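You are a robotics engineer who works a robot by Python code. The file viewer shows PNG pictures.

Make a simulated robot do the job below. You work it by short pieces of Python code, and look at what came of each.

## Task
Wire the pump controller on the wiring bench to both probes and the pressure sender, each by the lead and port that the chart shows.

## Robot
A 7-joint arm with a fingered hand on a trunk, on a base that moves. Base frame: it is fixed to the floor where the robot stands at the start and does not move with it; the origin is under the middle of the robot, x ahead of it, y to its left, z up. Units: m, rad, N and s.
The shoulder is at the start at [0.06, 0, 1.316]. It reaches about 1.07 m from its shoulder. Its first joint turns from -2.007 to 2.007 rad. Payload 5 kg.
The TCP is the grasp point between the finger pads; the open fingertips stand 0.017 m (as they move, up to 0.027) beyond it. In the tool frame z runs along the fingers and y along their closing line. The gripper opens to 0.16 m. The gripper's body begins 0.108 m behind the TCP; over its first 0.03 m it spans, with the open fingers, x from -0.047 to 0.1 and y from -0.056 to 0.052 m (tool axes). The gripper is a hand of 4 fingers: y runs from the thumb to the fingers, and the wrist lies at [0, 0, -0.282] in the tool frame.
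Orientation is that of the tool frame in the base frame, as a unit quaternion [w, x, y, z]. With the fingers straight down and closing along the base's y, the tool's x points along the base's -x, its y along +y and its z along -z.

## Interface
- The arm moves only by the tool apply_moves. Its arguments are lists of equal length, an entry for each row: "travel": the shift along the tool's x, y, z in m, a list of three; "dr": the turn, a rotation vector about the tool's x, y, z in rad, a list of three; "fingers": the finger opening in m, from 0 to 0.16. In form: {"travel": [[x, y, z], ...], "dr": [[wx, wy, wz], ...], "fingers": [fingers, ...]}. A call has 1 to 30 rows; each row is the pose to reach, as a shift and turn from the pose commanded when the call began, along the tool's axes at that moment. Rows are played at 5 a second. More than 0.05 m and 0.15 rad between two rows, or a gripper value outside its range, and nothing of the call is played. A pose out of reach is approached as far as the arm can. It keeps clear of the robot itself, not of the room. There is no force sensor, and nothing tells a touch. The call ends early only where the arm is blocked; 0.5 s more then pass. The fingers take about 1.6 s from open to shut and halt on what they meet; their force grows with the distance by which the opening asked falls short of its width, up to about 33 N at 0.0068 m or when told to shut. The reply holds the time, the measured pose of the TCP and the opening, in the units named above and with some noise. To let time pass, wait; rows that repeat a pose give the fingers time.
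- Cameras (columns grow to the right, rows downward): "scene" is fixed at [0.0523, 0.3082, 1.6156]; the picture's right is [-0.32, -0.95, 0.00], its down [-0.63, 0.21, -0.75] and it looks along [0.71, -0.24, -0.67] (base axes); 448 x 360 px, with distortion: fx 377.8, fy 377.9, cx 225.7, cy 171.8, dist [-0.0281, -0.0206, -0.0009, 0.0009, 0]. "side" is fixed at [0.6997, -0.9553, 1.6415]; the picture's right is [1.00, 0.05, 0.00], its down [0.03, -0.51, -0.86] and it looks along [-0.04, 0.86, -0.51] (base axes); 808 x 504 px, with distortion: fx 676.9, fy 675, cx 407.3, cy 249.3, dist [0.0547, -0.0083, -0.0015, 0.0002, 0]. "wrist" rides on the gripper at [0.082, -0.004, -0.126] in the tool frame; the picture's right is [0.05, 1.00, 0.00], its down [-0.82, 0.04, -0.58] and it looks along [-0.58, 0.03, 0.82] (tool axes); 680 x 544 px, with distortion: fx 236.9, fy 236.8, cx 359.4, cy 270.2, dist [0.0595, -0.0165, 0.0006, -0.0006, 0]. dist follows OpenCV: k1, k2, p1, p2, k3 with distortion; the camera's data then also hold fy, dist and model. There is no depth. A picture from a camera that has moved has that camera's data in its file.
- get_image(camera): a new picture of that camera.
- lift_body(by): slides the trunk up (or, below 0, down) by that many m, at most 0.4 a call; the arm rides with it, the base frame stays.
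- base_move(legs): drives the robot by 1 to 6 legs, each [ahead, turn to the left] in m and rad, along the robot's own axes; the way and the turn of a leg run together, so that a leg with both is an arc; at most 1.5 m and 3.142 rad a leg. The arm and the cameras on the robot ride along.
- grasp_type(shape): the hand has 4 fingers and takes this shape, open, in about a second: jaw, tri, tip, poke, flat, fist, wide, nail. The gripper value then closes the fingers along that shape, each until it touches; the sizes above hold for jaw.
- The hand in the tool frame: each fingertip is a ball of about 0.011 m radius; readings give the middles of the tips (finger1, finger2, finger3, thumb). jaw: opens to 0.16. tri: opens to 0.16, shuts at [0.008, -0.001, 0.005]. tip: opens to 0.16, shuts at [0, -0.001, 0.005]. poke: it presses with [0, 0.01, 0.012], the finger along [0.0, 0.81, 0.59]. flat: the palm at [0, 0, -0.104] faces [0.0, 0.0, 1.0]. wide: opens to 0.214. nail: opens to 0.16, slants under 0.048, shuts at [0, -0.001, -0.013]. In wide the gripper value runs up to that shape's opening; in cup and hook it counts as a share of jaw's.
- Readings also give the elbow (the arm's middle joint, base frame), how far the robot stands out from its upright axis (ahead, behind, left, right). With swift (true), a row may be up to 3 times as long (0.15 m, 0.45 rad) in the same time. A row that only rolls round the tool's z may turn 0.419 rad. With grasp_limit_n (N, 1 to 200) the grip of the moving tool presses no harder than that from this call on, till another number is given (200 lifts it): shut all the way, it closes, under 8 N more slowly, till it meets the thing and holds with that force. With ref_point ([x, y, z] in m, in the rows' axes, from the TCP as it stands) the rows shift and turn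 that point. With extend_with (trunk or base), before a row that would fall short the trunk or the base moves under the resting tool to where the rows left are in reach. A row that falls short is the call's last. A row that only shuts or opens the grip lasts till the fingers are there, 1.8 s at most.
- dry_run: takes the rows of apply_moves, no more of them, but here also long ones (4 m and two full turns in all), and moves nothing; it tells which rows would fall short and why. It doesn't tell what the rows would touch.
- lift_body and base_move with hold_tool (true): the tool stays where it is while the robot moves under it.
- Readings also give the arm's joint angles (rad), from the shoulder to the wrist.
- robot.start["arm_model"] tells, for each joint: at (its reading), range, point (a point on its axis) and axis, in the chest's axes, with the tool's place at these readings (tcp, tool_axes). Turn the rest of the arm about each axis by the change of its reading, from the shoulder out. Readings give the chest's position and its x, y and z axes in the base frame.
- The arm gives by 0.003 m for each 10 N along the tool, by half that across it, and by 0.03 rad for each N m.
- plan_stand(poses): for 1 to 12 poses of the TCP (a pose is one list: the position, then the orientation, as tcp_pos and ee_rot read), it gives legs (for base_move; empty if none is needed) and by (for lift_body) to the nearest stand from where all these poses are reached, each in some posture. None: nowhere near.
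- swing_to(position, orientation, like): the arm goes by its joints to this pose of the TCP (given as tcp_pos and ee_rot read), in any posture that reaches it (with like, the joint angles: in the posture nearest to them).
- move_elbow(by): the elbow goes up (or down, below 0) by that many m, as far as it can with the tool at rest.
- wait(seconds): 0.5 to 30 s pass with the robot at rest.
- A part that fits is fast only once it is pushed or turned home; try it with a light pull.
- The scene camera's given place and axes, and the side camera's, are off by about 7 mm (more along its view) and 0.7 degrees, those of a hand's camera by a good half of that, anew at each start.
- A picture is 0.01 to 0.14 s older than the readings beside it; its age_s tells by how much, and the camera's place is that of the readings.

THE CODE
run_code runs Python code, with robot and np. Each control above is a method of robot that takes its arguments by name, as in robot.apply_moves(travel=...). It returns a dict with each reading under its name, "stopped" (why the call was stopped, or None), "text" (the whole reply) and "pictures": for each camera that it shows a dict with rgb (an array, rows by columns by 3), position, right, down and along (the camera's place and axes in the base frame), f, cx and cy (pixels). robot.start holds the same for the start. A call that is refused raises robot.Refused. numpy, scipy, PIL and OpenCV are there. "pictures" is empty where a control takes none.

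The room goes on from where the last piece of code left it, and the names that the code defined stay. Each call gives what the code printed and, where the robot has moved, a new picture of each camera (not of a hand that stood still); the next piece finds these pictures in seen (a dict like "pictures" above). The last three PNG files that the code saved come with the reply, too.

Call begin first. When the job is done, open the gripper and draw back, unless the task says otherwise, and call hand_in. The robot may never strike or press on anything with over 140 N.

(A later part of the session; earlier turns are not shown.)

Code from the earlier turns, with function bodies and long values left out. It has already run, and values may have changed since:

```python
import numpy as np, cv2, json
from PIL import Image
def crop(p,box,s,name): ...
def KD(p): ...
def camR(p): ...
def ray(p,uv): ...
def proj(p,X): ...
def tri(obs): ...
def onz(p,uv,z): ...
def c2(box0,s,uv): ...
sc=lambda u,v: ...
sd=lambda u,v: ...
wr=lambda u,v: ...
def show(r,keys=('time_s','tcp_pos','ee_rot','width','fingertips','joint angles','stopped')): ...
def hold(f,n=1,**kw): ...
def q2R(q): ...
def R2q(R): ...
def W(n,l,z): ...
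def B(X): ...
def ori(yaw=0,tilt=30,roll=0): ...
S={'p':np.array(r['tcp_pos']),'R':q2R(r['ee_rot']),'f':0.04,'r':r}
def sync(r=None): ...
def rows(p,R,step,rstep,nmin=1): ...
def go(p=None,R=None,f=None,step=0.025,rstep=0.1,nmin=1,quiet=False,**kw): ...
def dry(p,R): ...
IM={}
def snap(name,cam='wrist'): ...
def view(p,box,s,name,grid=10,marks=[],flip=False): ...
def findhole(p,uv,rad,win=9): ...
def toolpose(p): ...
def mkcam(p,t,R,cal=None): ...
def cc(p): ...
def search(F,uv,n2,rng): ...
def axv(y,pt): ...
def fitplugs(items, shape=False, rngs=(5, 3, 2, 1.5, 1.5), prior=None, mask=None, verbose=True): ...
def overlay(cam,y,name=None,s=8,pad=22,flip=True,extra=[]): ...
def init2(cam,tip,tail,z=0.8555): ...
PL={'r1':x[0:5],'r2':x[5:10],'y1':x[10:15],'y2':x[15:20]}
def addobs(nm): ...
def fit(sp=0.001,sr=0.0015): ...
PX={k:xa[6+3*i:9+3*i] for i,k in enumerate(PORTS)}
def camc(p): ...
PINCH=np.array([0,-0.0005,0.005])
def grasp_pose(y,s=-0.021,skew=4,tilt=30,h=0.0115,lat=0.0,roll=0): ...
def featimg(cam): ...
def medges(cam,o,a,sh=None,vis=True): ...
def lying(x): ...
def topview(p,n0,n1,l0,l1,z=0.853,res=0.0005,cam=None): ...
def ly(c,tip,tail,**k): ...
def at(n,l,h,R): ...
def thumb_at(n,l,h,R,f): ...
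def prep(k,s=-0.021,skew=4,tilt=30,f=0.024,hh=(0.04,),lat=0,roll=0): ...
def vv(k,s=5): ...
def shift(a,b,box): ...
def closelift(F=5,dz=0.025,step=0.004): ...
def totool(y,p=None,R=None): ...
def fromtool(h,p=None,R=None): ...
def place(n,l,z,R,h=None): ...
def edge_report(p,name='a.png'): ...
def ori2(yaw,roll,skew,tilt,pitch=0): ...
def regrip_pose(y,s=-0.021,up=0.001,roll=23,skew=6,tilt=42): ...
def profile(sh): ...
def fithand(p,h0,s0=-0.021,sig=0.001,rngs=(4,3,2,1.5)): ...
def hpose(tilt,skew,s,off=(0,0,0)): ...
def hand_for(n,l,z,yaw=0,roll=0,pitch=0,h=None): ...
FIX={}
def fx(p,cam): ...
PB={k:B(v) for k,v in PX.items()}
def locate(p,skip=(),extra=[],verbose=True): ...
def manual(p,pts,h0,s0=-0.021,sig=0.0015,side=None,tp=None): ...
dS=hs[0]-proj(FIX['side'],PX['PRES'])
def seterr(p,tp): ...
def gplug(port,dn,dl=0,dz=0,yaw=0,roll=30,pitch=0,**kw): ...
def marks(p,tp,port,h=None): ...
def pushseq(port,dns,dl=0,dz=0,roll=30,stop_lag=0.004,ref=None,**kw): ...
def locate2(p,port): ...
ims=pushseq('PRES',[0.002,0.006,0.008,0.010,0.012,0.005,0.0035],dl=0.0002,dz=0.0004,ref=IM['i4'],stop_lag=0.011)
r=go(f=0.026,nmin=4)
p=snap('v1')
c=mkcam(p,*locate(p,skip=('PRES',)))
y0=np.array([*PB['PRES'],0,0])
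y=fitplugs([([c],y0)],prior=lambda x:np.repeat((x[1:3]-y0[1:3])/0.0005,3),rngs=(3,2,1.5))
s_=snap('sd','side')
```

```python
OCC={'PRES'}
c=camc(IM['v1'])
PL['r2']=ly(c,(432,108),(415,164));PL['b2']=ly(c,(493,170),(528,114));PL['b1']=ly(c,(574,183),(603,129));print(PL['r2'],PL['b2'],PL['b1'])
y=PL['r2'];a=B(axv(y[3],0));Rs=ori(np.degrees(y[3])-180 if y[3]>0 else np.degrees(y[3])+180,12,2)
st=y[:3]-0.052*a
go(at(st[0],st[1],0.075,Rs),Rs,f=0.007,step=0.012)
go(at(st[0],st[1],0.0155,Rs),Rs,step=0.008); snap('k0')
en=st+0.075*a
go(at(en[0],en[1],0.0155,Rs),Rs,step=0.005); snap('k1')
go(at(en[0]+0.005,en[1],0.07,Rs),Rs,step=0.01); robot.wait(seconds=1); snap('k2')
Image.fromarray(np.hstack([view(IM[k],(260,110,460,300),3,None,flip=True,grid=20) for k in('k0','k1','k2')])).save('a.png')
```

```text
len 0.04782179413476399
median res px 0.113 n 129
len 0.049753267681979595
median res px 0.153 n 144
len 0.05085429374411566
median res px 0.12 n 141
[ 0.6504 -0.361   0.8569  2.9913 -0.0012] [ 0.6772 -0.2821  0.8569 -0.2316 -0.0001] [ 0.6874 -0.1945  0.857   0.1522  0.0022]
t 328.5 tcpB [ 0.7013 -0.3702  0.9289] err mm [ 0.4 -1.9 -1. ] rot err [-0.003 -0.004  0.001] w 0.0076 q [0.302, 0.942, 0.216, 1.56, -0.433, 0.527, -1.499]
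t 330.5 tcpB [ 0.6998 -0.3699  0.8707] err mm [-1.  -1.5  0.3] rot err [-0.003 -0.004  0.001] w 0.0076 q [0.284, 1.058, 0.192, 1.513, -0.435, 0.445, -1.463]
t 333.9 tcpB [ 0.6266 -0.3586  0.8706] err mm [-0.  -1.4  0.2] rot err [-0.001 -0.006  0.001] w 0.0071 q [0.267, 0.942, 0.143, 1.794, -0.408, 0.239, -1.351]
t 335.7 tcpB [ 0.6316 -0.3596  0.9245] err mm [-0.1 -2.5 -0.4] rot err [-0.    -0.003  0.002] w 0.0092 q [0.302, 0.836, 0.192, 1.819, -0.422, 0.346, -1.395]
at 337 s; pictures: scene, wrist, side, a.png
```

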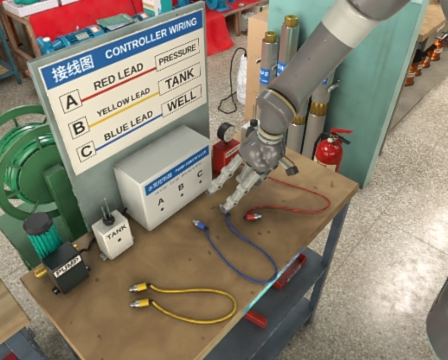

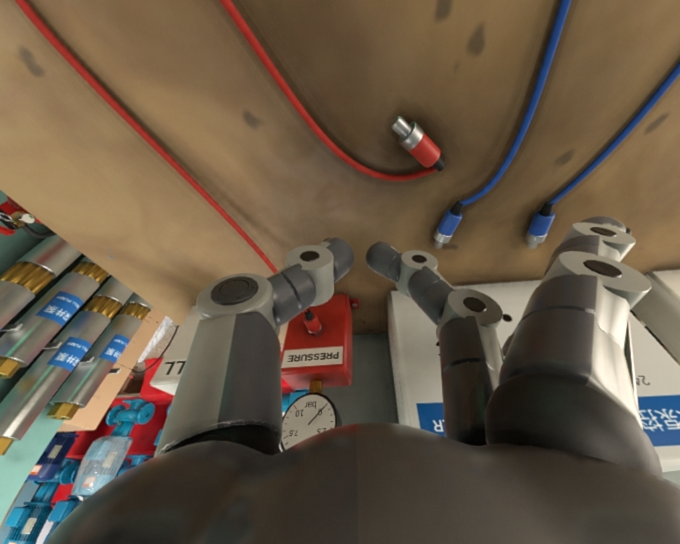

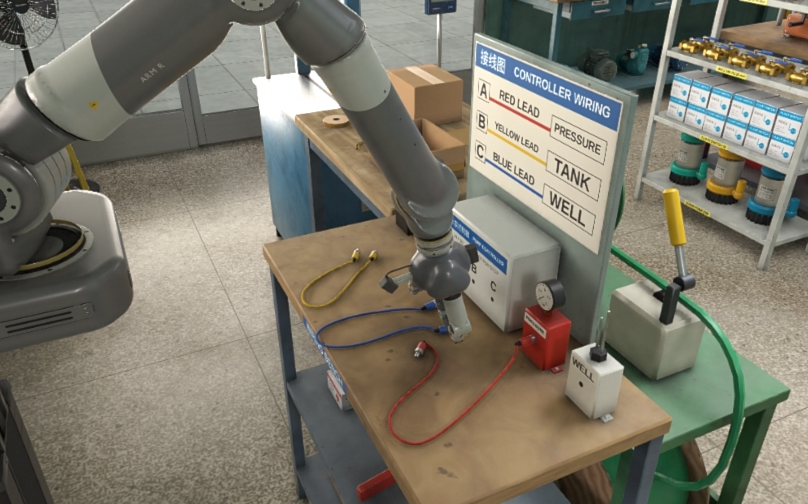

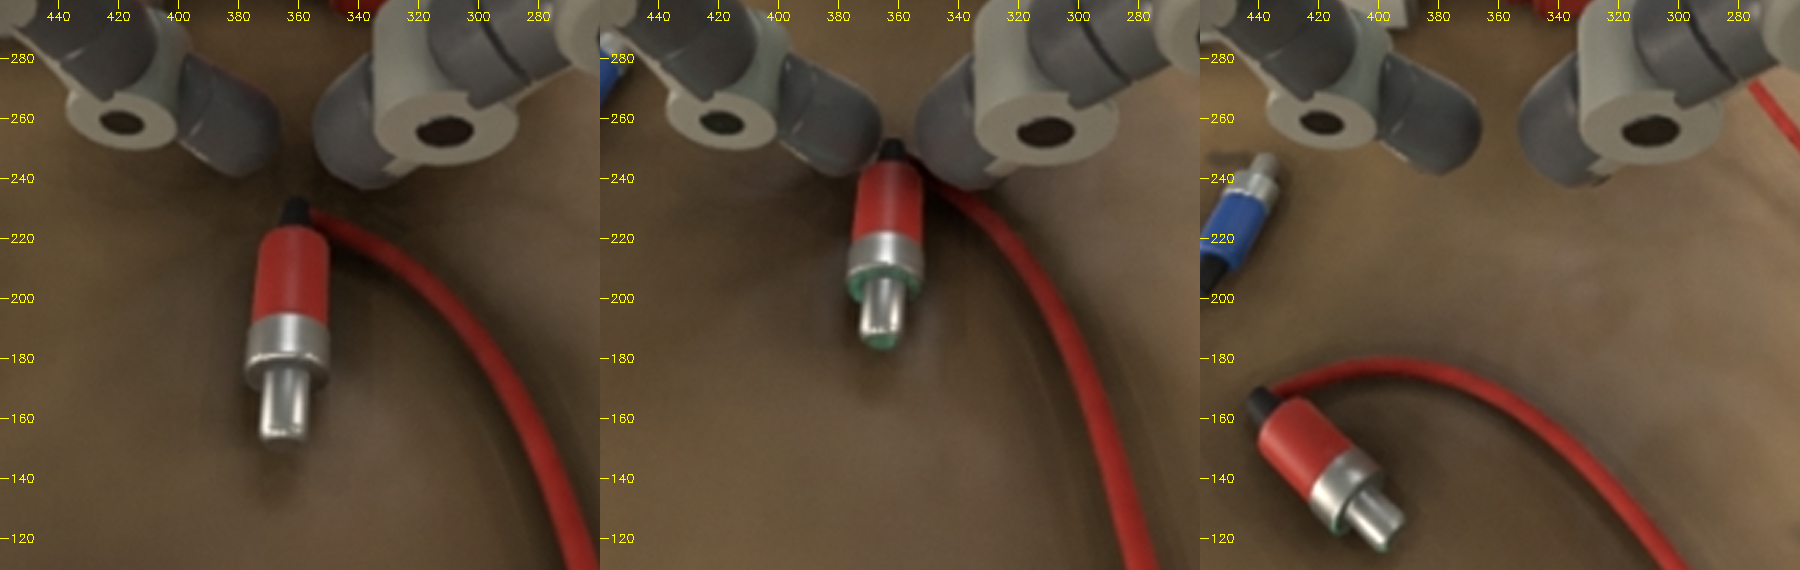

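```python
c=camc(IM['k2'])
PL['r2']=ly(c,(394,118),(442,169));print(PL['r2'],np.degrees(PL['r2'][3]))
if PL['r2'][3]>0: PL['r2'][3]-=2*np.pi
go(W(0.59,-0.33,1.0),ori(-10,0),f=0.021)
go(W(0.59,-0.33,1.0),ori(-80,0),rstep=0.13)
GP=dict(s=-0.012,skew=0,tilt=0,roll=1.5)
pg,Rg=grasp_pose(PL['r2'],h=0.12,**GP);go(pg,Rg,rstep=0.13)
im=prep('r2',f=0.021,hh=(0.045,0.028),**GP)
Image.fromarray(im).save('a.png')
```

```text
len 0.05134689110437206
median res px 0.228 n 116
[ 0.5832 -0.3206  0.8571 -2.3282 -0.007 ] -133.39635795837805
t 338.0 tcpB [ 0.5894 -0.3306  1.0006] err mm [-0.6 -0.6  0.6] rot err [-0.004 -0.005 -0.004] w 0.0219 q [0.281, 0.696, 0.239, 1.799, -0.454, 0.778, -1.504]
t 340.3 tcpB [ 0.5906 -0.3303  1.0005] err mm [ 0.6 -0.3  0.5] rot err [-0.002  0.003 -0.003] w 0.0219 q [0.059, 0.688, -0.042, 1.791, -0.162, 0.773, -0.504]
t 342.4 tcpB [ 0.5909 -0.3129  0.9746] err mm [-0.9 -0.8 -0.4] rot err [-0.002  0.004  0.   ] w 0.0219 q [-0.162, 0.745, -0.271, 1.806, 0.105, 0.71, 0.29]
median res px 0.157 n 137
r2 [ 0.5822 -0.3197  0.8572 -2.3505 -0.0019] -134.6736335040406
median res px 0.15 n 135
r2 [ 0.5825 -0.3196  0.8573 -2.3467  0.0005] -134.4559813588176
at 344 s; pictures: scene, wrist, side, a.png
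```

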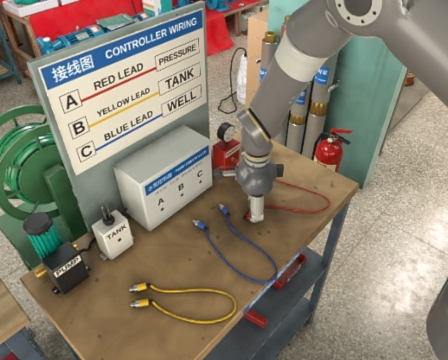

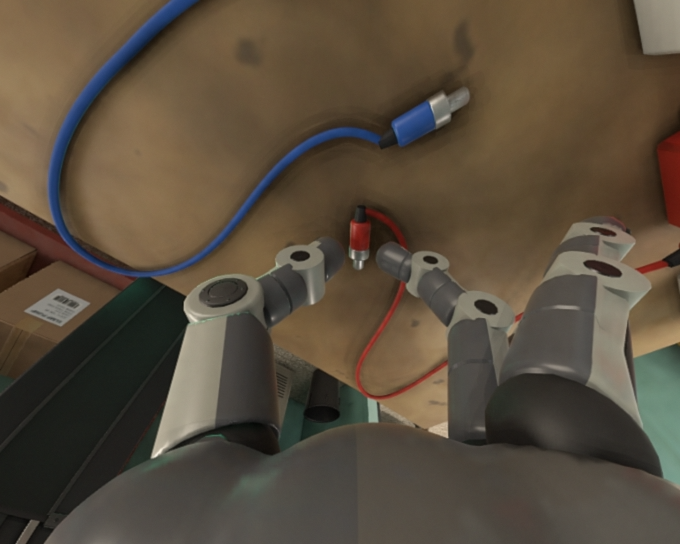

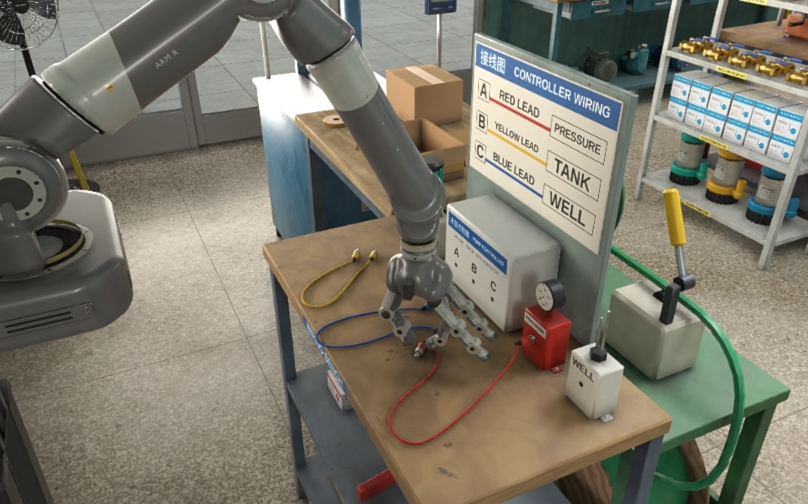

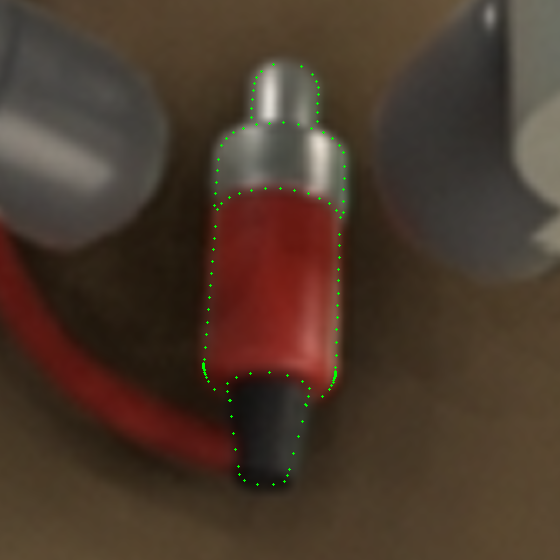

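```python
def down(k,lat=0,h=0.013,**GP):
    pg,Rg=grasp_pose(PL[k],h=h,lat=lat,**GP); r=go(pg,Rg,step=0.006); p=snap('k0');c=camc(p)
    y=fitplugs([([c],PL[k])],prior=lying,rngs=(4,3,2,1.5));print(y,totool(y)); return y
y=down('r2',lat=-0.001,**GP)
HP=totool(y)
closelift(5,0.02); snap('k1')
Image.fromarray(np.hstack([vv(k,7) for k in('k0','k1')])).save('a.png')
```

```text
t 345.2 tcpB [ 0.5895 -0.3121  0.8695] err mm [-1.  -1.6  1.5] rot err [ 0.     0.004 -0.004] w 0.0217 q [-0.115, 0.958, -0.206, 1.749, 0.211, 0.525, 0.321]
median res px 0.119 n 133
[ 0.5832 -0.3204  0.8571 -2.3396 -0.0013] (array([-0.0121,  0.0014,  0.011 ]), array([-1.    ,  0.0071,  0.0015]))
None 0.0087 [[0.0301, 0.1129, -0.0043], [-0.0004, 0.0146, 0.0059], [-0.0302, 0.1079, -0.0018], [0.0005, -0.0167, 0.0035]] [-0.0015 -0.0003 -0.0008]
at 348 s; pictures: scene, wrist, side, a.png
```

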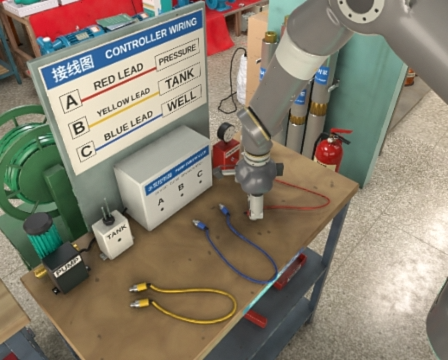

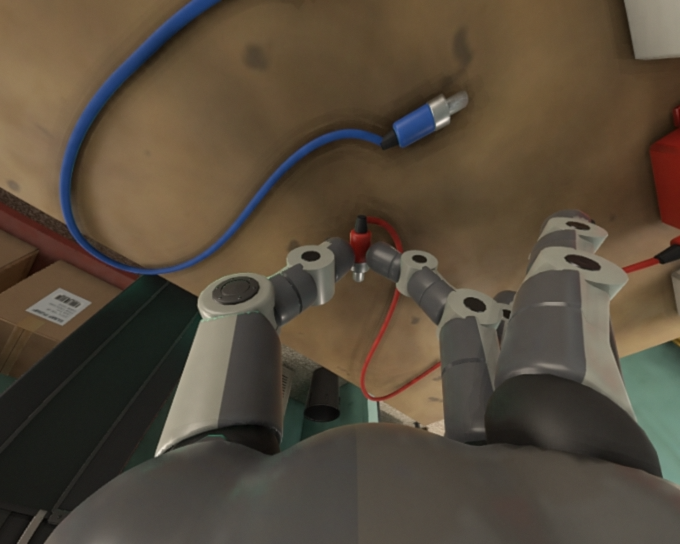

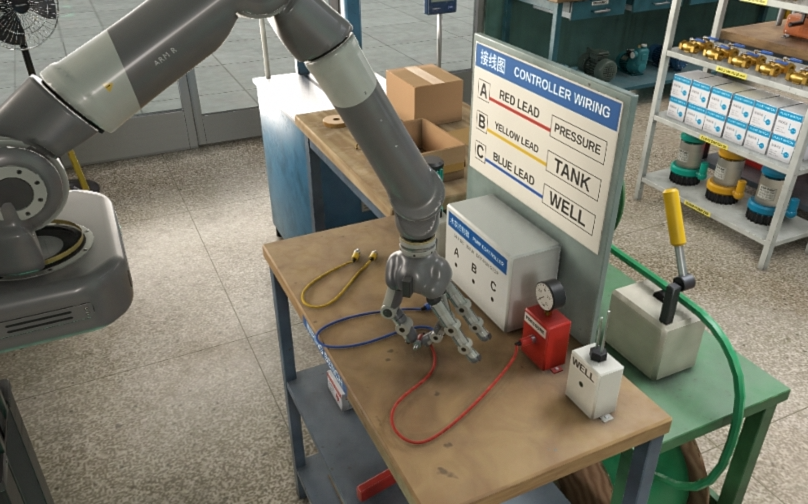

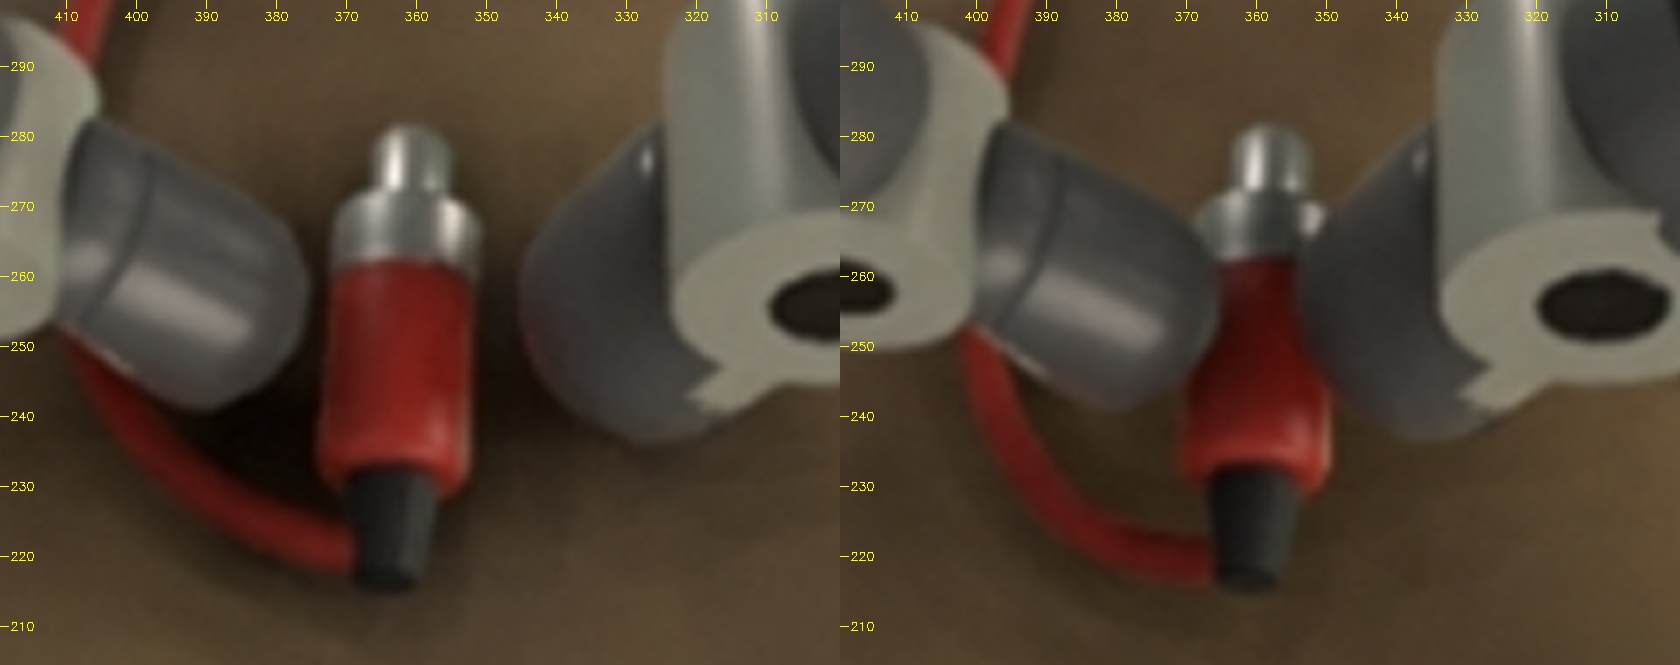

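```python
HP=(np.array([HP[0][0],-0.0003,0.0111]),np.array([-1.,0.003,0.002]))
def to_edge(l,zc=0.90):
    Re=ori(-90,0,23)
    go(place(0.447,l,zc,Re),Re,step=0.008,rstep=0.05)
    go(place(0.444,l,0.864,Re),Re,step=0.008); p=snap('k0'); edge_report(p,None)
    y=fitplugs([([camc(p)],fromtool(HP))],prior=lambda x:np.repeat((x[2]-0.864)/0.001,3),rngs=(3,2,1.5)); print(y,fromtool(HP))
    return p,y
go(S['p']+[0,0,0.02],step=0.01)
p,y=to_edge(-0.41)
view(p,(280,190,440,300),6,'a.png',flip=True)
```

```text
t 348.4 tcpB [ 0.5891 -0.3124  0.9073] err mm [-1.4 -1.8 -0.7] rot err [ 0.     0.004 -0.004] w 0.0087 q [-0.134, 0.878, -0.23, 1.78, 0.182, 0.585, 0.318]
t 353.3 tcpB [ 0.4426 -0.3981  0.9109] err mm [-0.3 -0.2  0.6] rot err [ 0.004  0.004 -0.003] w 0.0087 q [0.541, 0.705, 0.14, 2.45, -0.12, -0.435, -0.12]
t 354.6 tcpB [ 0.4403 -0.3989  0.8745] err mm [ 0.4 -1.   0.2] rot err [-0.004  0.001 -0.004] w 0.0087 q [0.511, 0.824, 0.106, 2.419, -0.068, -0.546, -0.12]
edges [(np.float64(0.462), np.float64(-0.4)), (np.float64(0.4504), np.float64(8.3)), (np.float64(0.4416), np.float64(-0.5)), (np.float64(0.4378), np.float64(1.6)), (np.float64(0.4296), np.float64(-6.4)), (np.float64(0.427), np.float64(-0.4))]
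median res px 0.189 n 123
[ 0.4439 -0.4104  0.8636 -1.5653  0.01  ] [ 0.444  -0.41    0.864  -1.5673 -0.0007]
at 355 s; pictures: scene, wrist, side, a.png
```

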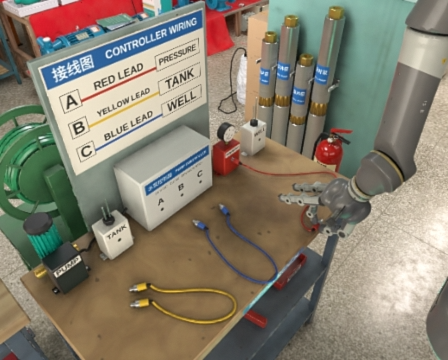

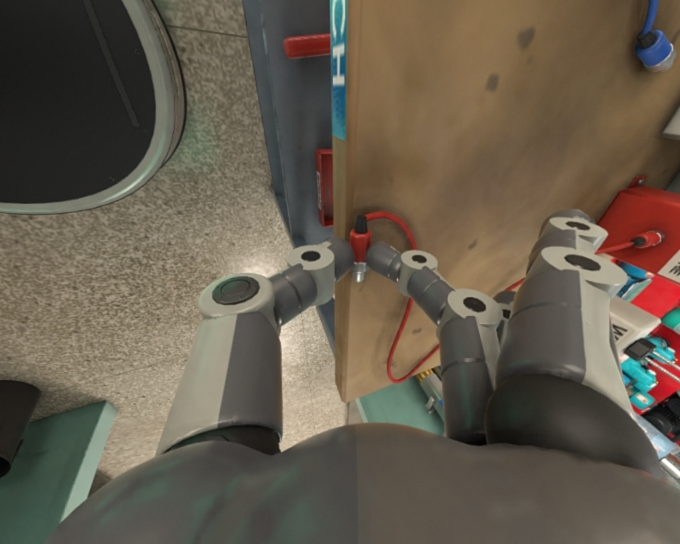

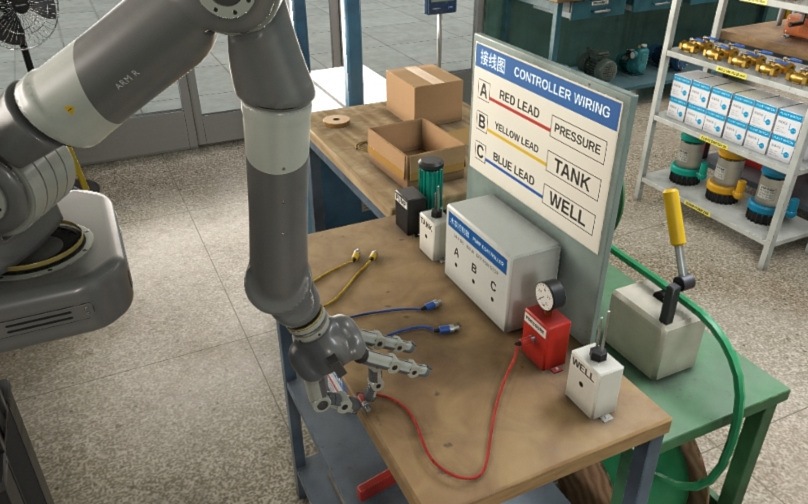

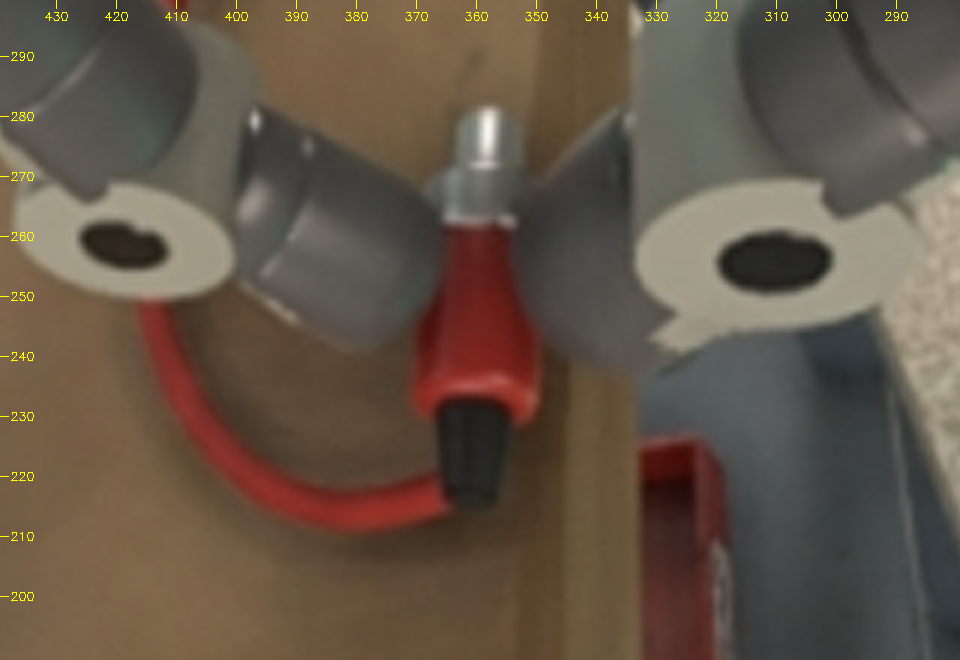

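```python
def setdown(l,n=0.444):
    Re=ori(-90,0,23)
    go(place(n,l,0.8562,Re),Re,step=0.003); y=fromtool(HP); s0=(PINCH-HP[0])@HP[1]
    r=go(f=0.0155,nmin=4); p=snap('k1')
    y1=fitplugs([([camc(p)],y)],prior=lying,rngs=(4,3,2,1.5)); print(y1)
    Xp=W(n,l-s0,0.857)
    r=go(Xp-0.0015*Re[:,2]-Re@PINCH,Re,step=0.002); p=snap('k2')
    y2=fitplugs([([camc(p)],y1)],prior=lying,rngs=(4,3,2,1.5)); print(y2)
    return y2
y2=setdown(-0.41)
Image.fromarray(np.hstack([vv(k) for k in('k0','k1','k2')])).save('a.png')
```

```text
t 355.4 tcpB [ 0.4385 -0.4001  0.8687] err mm [-1.4 -2.2  2.2] rot err [-0.003 -0.002 -0.002] w 0.0086 q [0.51, 0.843, 0.105, 2.412, -0.063, -0.56, -0.12]
t 356.9 tcpB [ 0.4398 -0.3987  0.8663] err mm [-0.2 -0.8 -0.2] rot err [-0.006  0.    -0.004] w 0.0163 q [0.508, 0.848, 0.103, 2.41, -0.061, -0.562, -0.12]
median res px 0.172 n 133
[ 0.4446 -0.4112  0.8569 -1.5698  0.0135]
t 357.6 tcpB [ 0.4427 -0.3984  0.8619] err mm [ 0.8 -0.5 -1.3] rot err [-0.006  0.    -0.004] w 0.0148 q [0.506, 0.857, 0.103, 2.402, -0.059, -0.565, -0.12]
median res px 0.181 n 133
[ 0.4449 -0.4106  0.857  -1.5635  0.007 ]
at 358 s; pictures: scene, wrist, side, a.png
```

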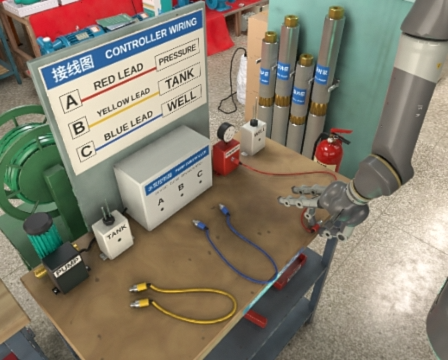

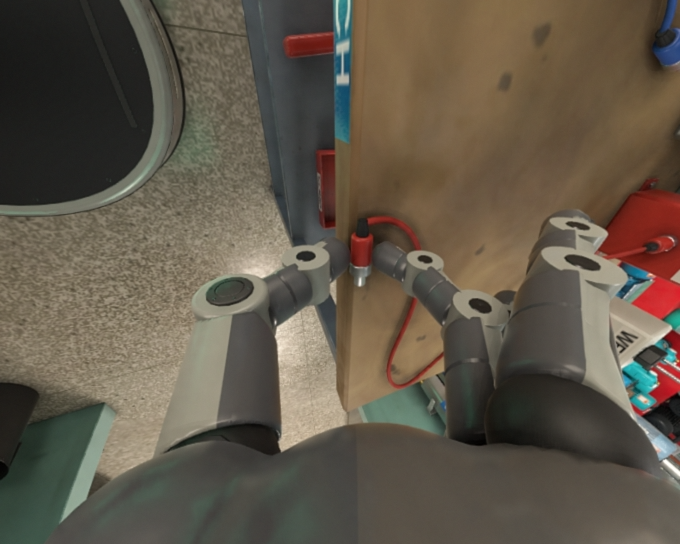

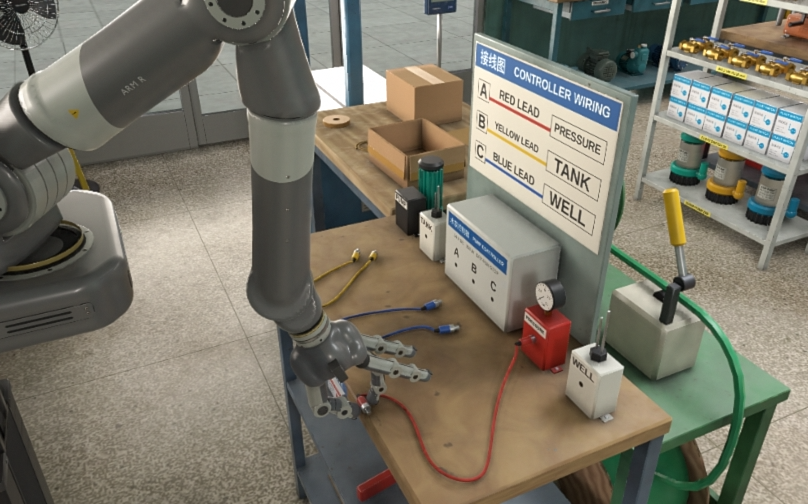

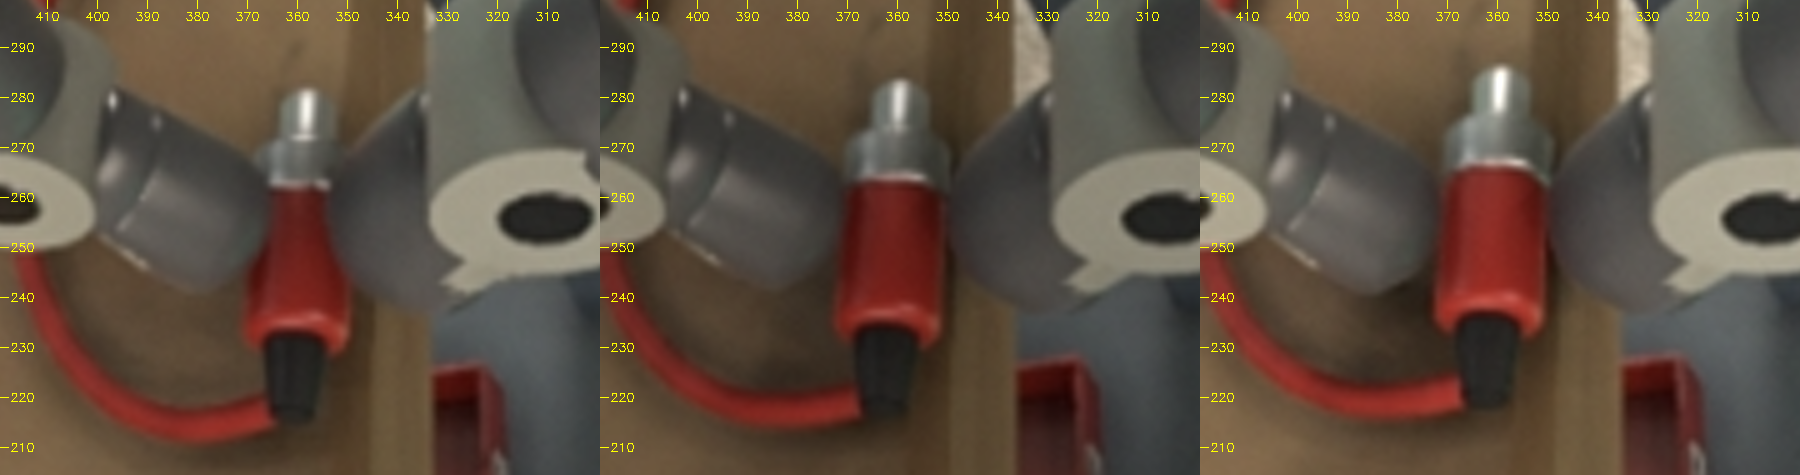

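```python
def regrip(y2,tilt=44,skew=6,s=-0.022):
    y=y2.copy(); y[0]=min(y[0],0.4448); y[3]=-np.pi/2
    dry(*regrip_pose(y,s=s,tilt=tilt,skew=skew))
    r=go(f=0.020,nmin=2,quiet=True)
    pg,Rg=regrip_pose(y,s=-0.017,up=0.002,tilt=20,skew=skew/2); r=go(pg,Rg,rstep=0.04); p=snap('k0')
    y3=fitplugs([([camc(p)],y2)],prior=lying,rngs=(4,3,2,1.5)); print(y3)
    y[1]=0.5*(y[1]+y3[1])
    pg,Rg=regrip_pose(y,s=s,tilt=tilt,skew=skew); r=go(pg,Rg,rstep=0.04); p=snap('k1')
    y4=fitplugs([([camc(p)],y3)],prior=lambda x:np.r_[lying(x),np.repeat((x[1]-y[1])/0.001,3)],rngs=(4,3,2,1.5)); print(y4,totool(y4))
    Image.fromarray(np.hstack([vv(k) for k in('k0','k1')]+[cv2.resize(overlay(camc(p),y4),(475,475))])).save('a.png')
    return y4
y4=regrip(y2)
```

```text
every row is in reach
fingertips at the last pose, as now bent (base frame): [[0.651, -0.039, 0.887], [0.592, -0.115, 0.864], [0.659, -0.086, 0.923], [0.563, -0.134, 0.851]]
t 361.0 tcpB [ 0.4429 -0.3937  0.8638] err mm [ 0.3 -1.8  0.4] rot err [-0.003 -0.004 -0.   ] w 0.019 q [-0.038, 0.918, -0.093, 2.431, 0.646, -0.787, -0.199]
median res px 0.259 n 120
[ 0.4446 -0.4101  0.8568 -1.575   0.0125]
t 363.5 tcpB [ 0.4428 -0.3851  0.8608] err mm [-0.3 -0.2 -0.5] rot err [-0.001  0.    -0.001] w 0.019 q [-0.525, 1.131, -0.209, 2.271, 1.461, -0.866, -0.428]
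median res px 0.197 n 114
[ 0.4454 -0.4106  0.8571 -1.5625 -0.0067] (array([-0.0151, -0.0023,  0.0212]), array([-0.7092, -0.0996,  0.698 ]))
at 363 s; pictures: scene, wrist, side, a.png
```

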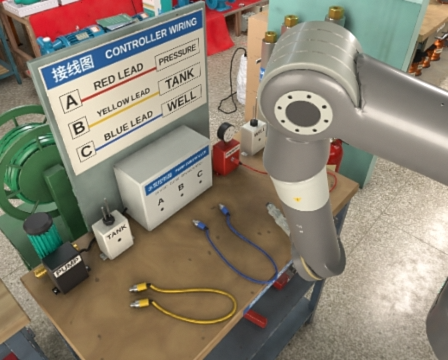

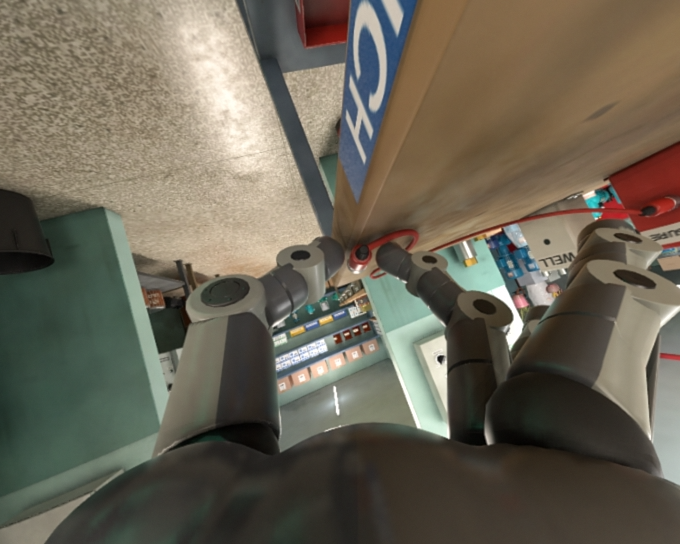

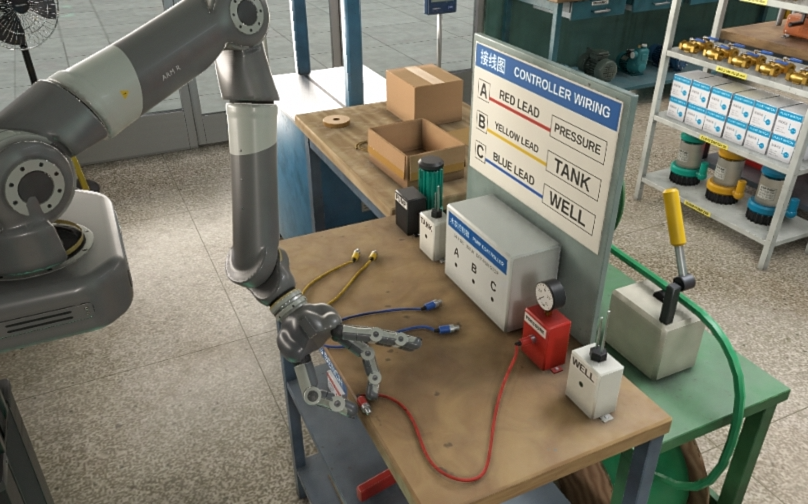

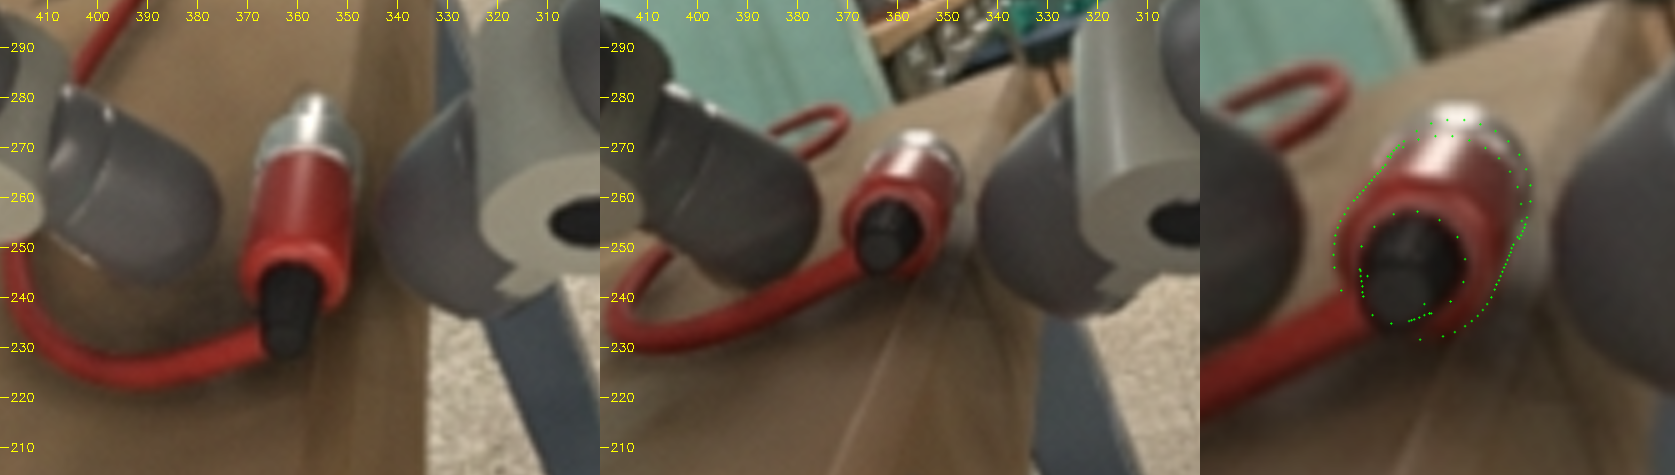

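```python
r=go(f=0.0,grasp_limit_n=20); r=go(nmin=3); print(r['fingertips']); p=snap('k2')
r=go(S['p']+[0,0,0.02]+W(0.002,0,0),step=0.005); p=snap('k3')
Image.fromarray(np.hstack([vv(k) for k in('k1','k2','k3')])).save('a.png')
HP=hpose(46,0,-0.022,off=(-0.0008,-0.0005,-0.0007))
r=go(*hand_for(0.48,-0.39,0.95,-80,15),step=0.012,rstep=0.06)
r=go(*hand_for(0.56,-0.30,1.0,-40,10),step=0.012,rstep=0.06)
```

```text
t 364.8 tcpB [ 0.4427 -0.3849  0.861 ] err mm [-0.4 -0.  -0.3] rot err [ 0.002 -0.001  0.001] w 0.0093 q [-0.525, 1.129, -0.209, 2.271, 1.461, -0.867, -0.428]
t 365.5 tcpB [ 0.4428 -0.3848  0.861 ] err mm [-0.4  0.1 -0.3] rot err [ 0.002 -0.001  0.001] w 0.0092 q [-0.525, 1.129, -0.209, 2.271, 1.461, -0.867, -0.428]
[[0.0296, 0.0958, 0.0047], [-0.0007, 0.0142, 0.006], [-0.0308, 0.097, 0.0024], [0.0001, -0.0162, 0.0043]]
t 366.9 tcpB [ 0.446  -0.3855  0.8805] err mm [ 0.9 -0.6 -0.8] rot err [0.002 0.    0.   ] w 0.0092 q [-0.531, 1.072, -0.222, 2.3, 1.471, -0.853, -0.469]
t 368.6 tcpB [ 0.4743 -0.3651  0.9539] err mm [-0.1 -0.1 -0.5] rot err [ 0.001 -0.001 -0.002] w 0.0088 q [-0.525, 0.819, -0.234, 2.306, 1.73, -0.771, -1.042]
t 371.5 tcpB [ 0.5403 -0.2838  1.0045] err mm [0.4 0.3 0. ] rot err [-0.001 -0.004 -0.   ] w 0.0088 q [-0.501, 0.635, -0.208, 2.433, 1.042, -0.784, -1.098]
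at 372 s; pictures: scene, wrist, side, a.png
```

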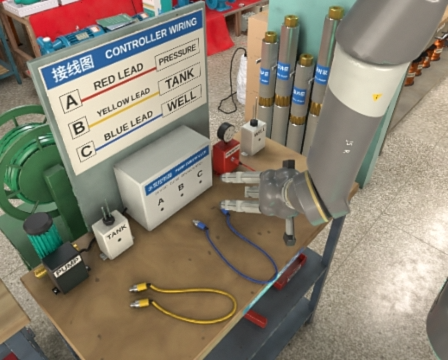

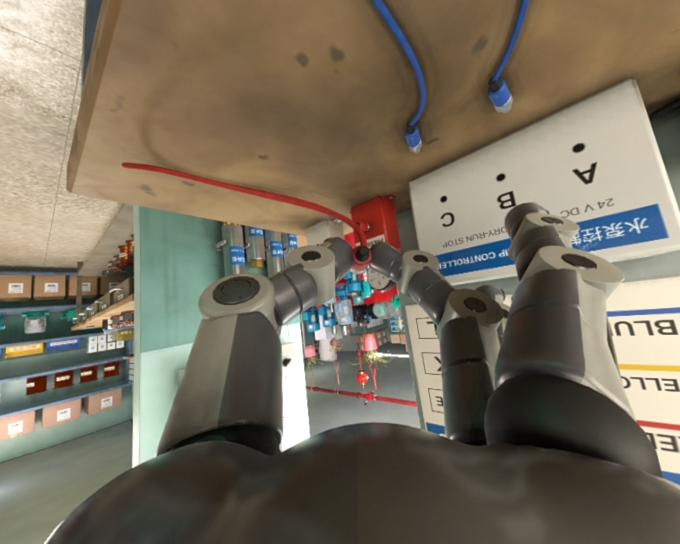

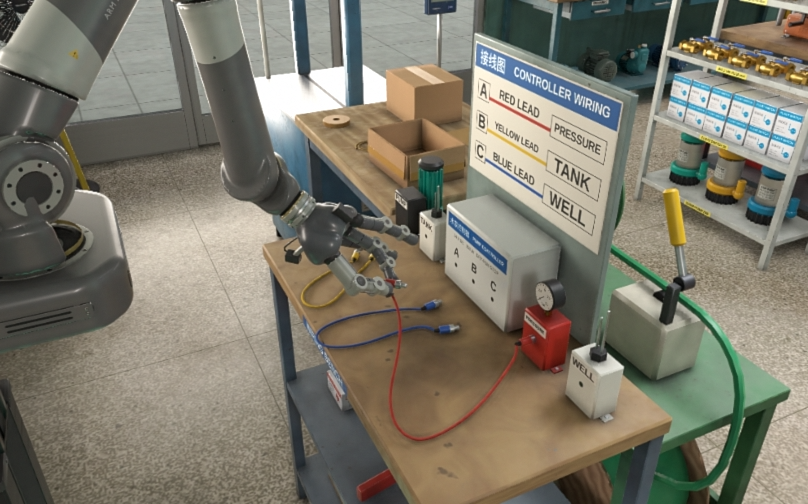

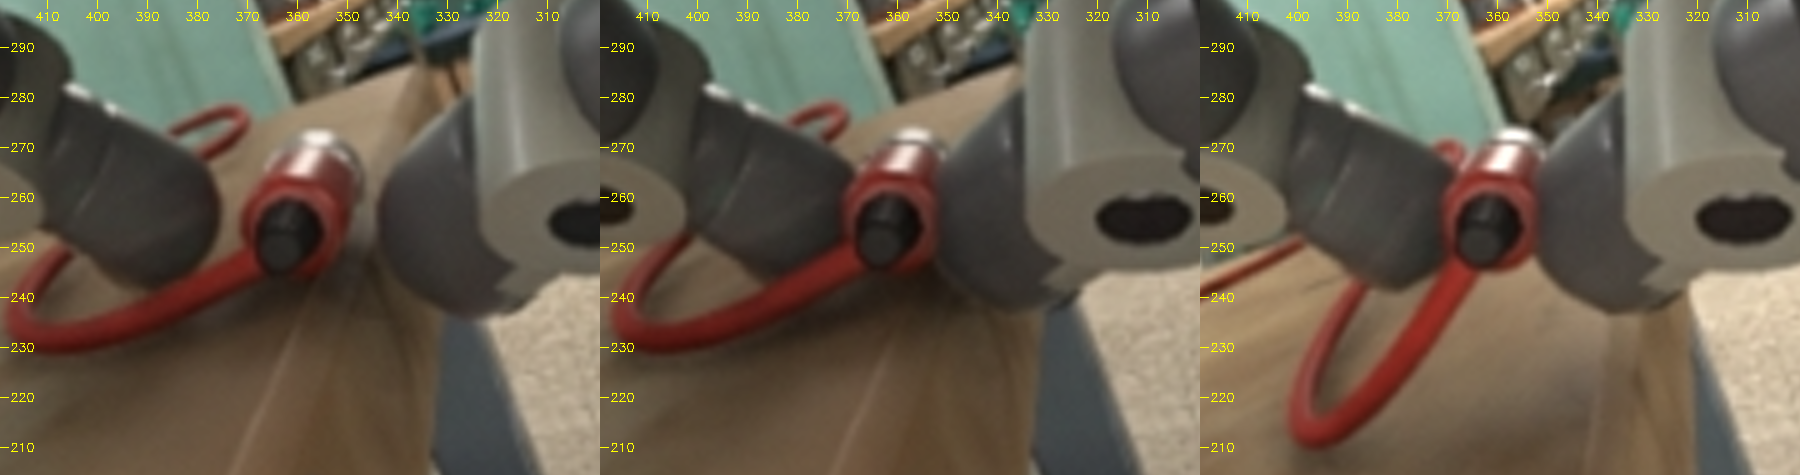

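```python
HP=hpose(45,4,-0.022,off=(-0.0003,-0.0005,-0.0003))
ERR={'dp':np.zeros(3),'dR':np.eye(3)}
r=go(*hand_for(0.66,-0.17,0.98,0,15),step=0.012,rstep=0.06)
gplug('A',-0.06,0,0.02,roll=22,step=0.01,rstep=0.05)
gplug('A',-0.03,0,-0.012,roll=22,step=0.006); go(nmin=2,quiet=True); p=snap('i2'); print(S['r']['fingertips'])
tp=locate(p,skip=OCC); seterr(p,tp)
h,im=fithand(p,HP,s0=-0.022)
Image.fromarray(np.hstack([view(p,(330,230,390,290),14,None,flip=True,grid=5),cv2.resize(im,(840,840))])).save('a.png')
s_=snap('sd','side');view(s_,(400,240,490,310),10,'b.png',grid=10)
```

```text
t 374.6 tcpB [ 0.6349 -0.1724  0.9834] err mm [ 0.4 -1.2 -0.4] rot err [-0.     0.001 -0.001] w 0.0088 q [-0.101, 0.735, 0.003, 2.238, -0.061, -0.78, -0.956]
t 376.8 tcpB [ 0.674  -0.1479  0.9231] err mm [ 0.1 -1.4 -0.1] rot err [-0.002  0.     0.001] w 0.0088 q [-0.033, 0.949, 0.072, 2.051, -0.127, -0.843, -0.855]
t 378.8 tcpB [ 0.7044 -0.1467  0.8896] err mm [ 0.5 -0.2 -1.6] rot err [-0.002  0.     0.001] w 0.0088 q [-0.033, 1.052, 0.068, 1.916, -0.161, -0.808, -0.846]
[[0.0299, 0.0947, 0.0053], [-0.0007, 0.0142, 0.006], [-0.0304, 0.095, 0.0039], [0.0001, -0.0162, 0.0043]]
locate [('TANK', array([493.7, 236.9])), ('A', array([359.4, 282.6])), ('C', array([185.4, 342.9]))] d mm [-0.0862 -0.9729 -0.6592] rot [-0.0029  0.0005  0.0006] res [-0.1 -0.5 -0.1  0.6 -0.  -0.1]
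median res px 0.398 n 108
hand: tilt 45.8 skew 1.8 s -22.1 off [-0.6 -1.6 -0.6]
at 379 s; pictures: scene, wrist, side, a.png, b.png
```

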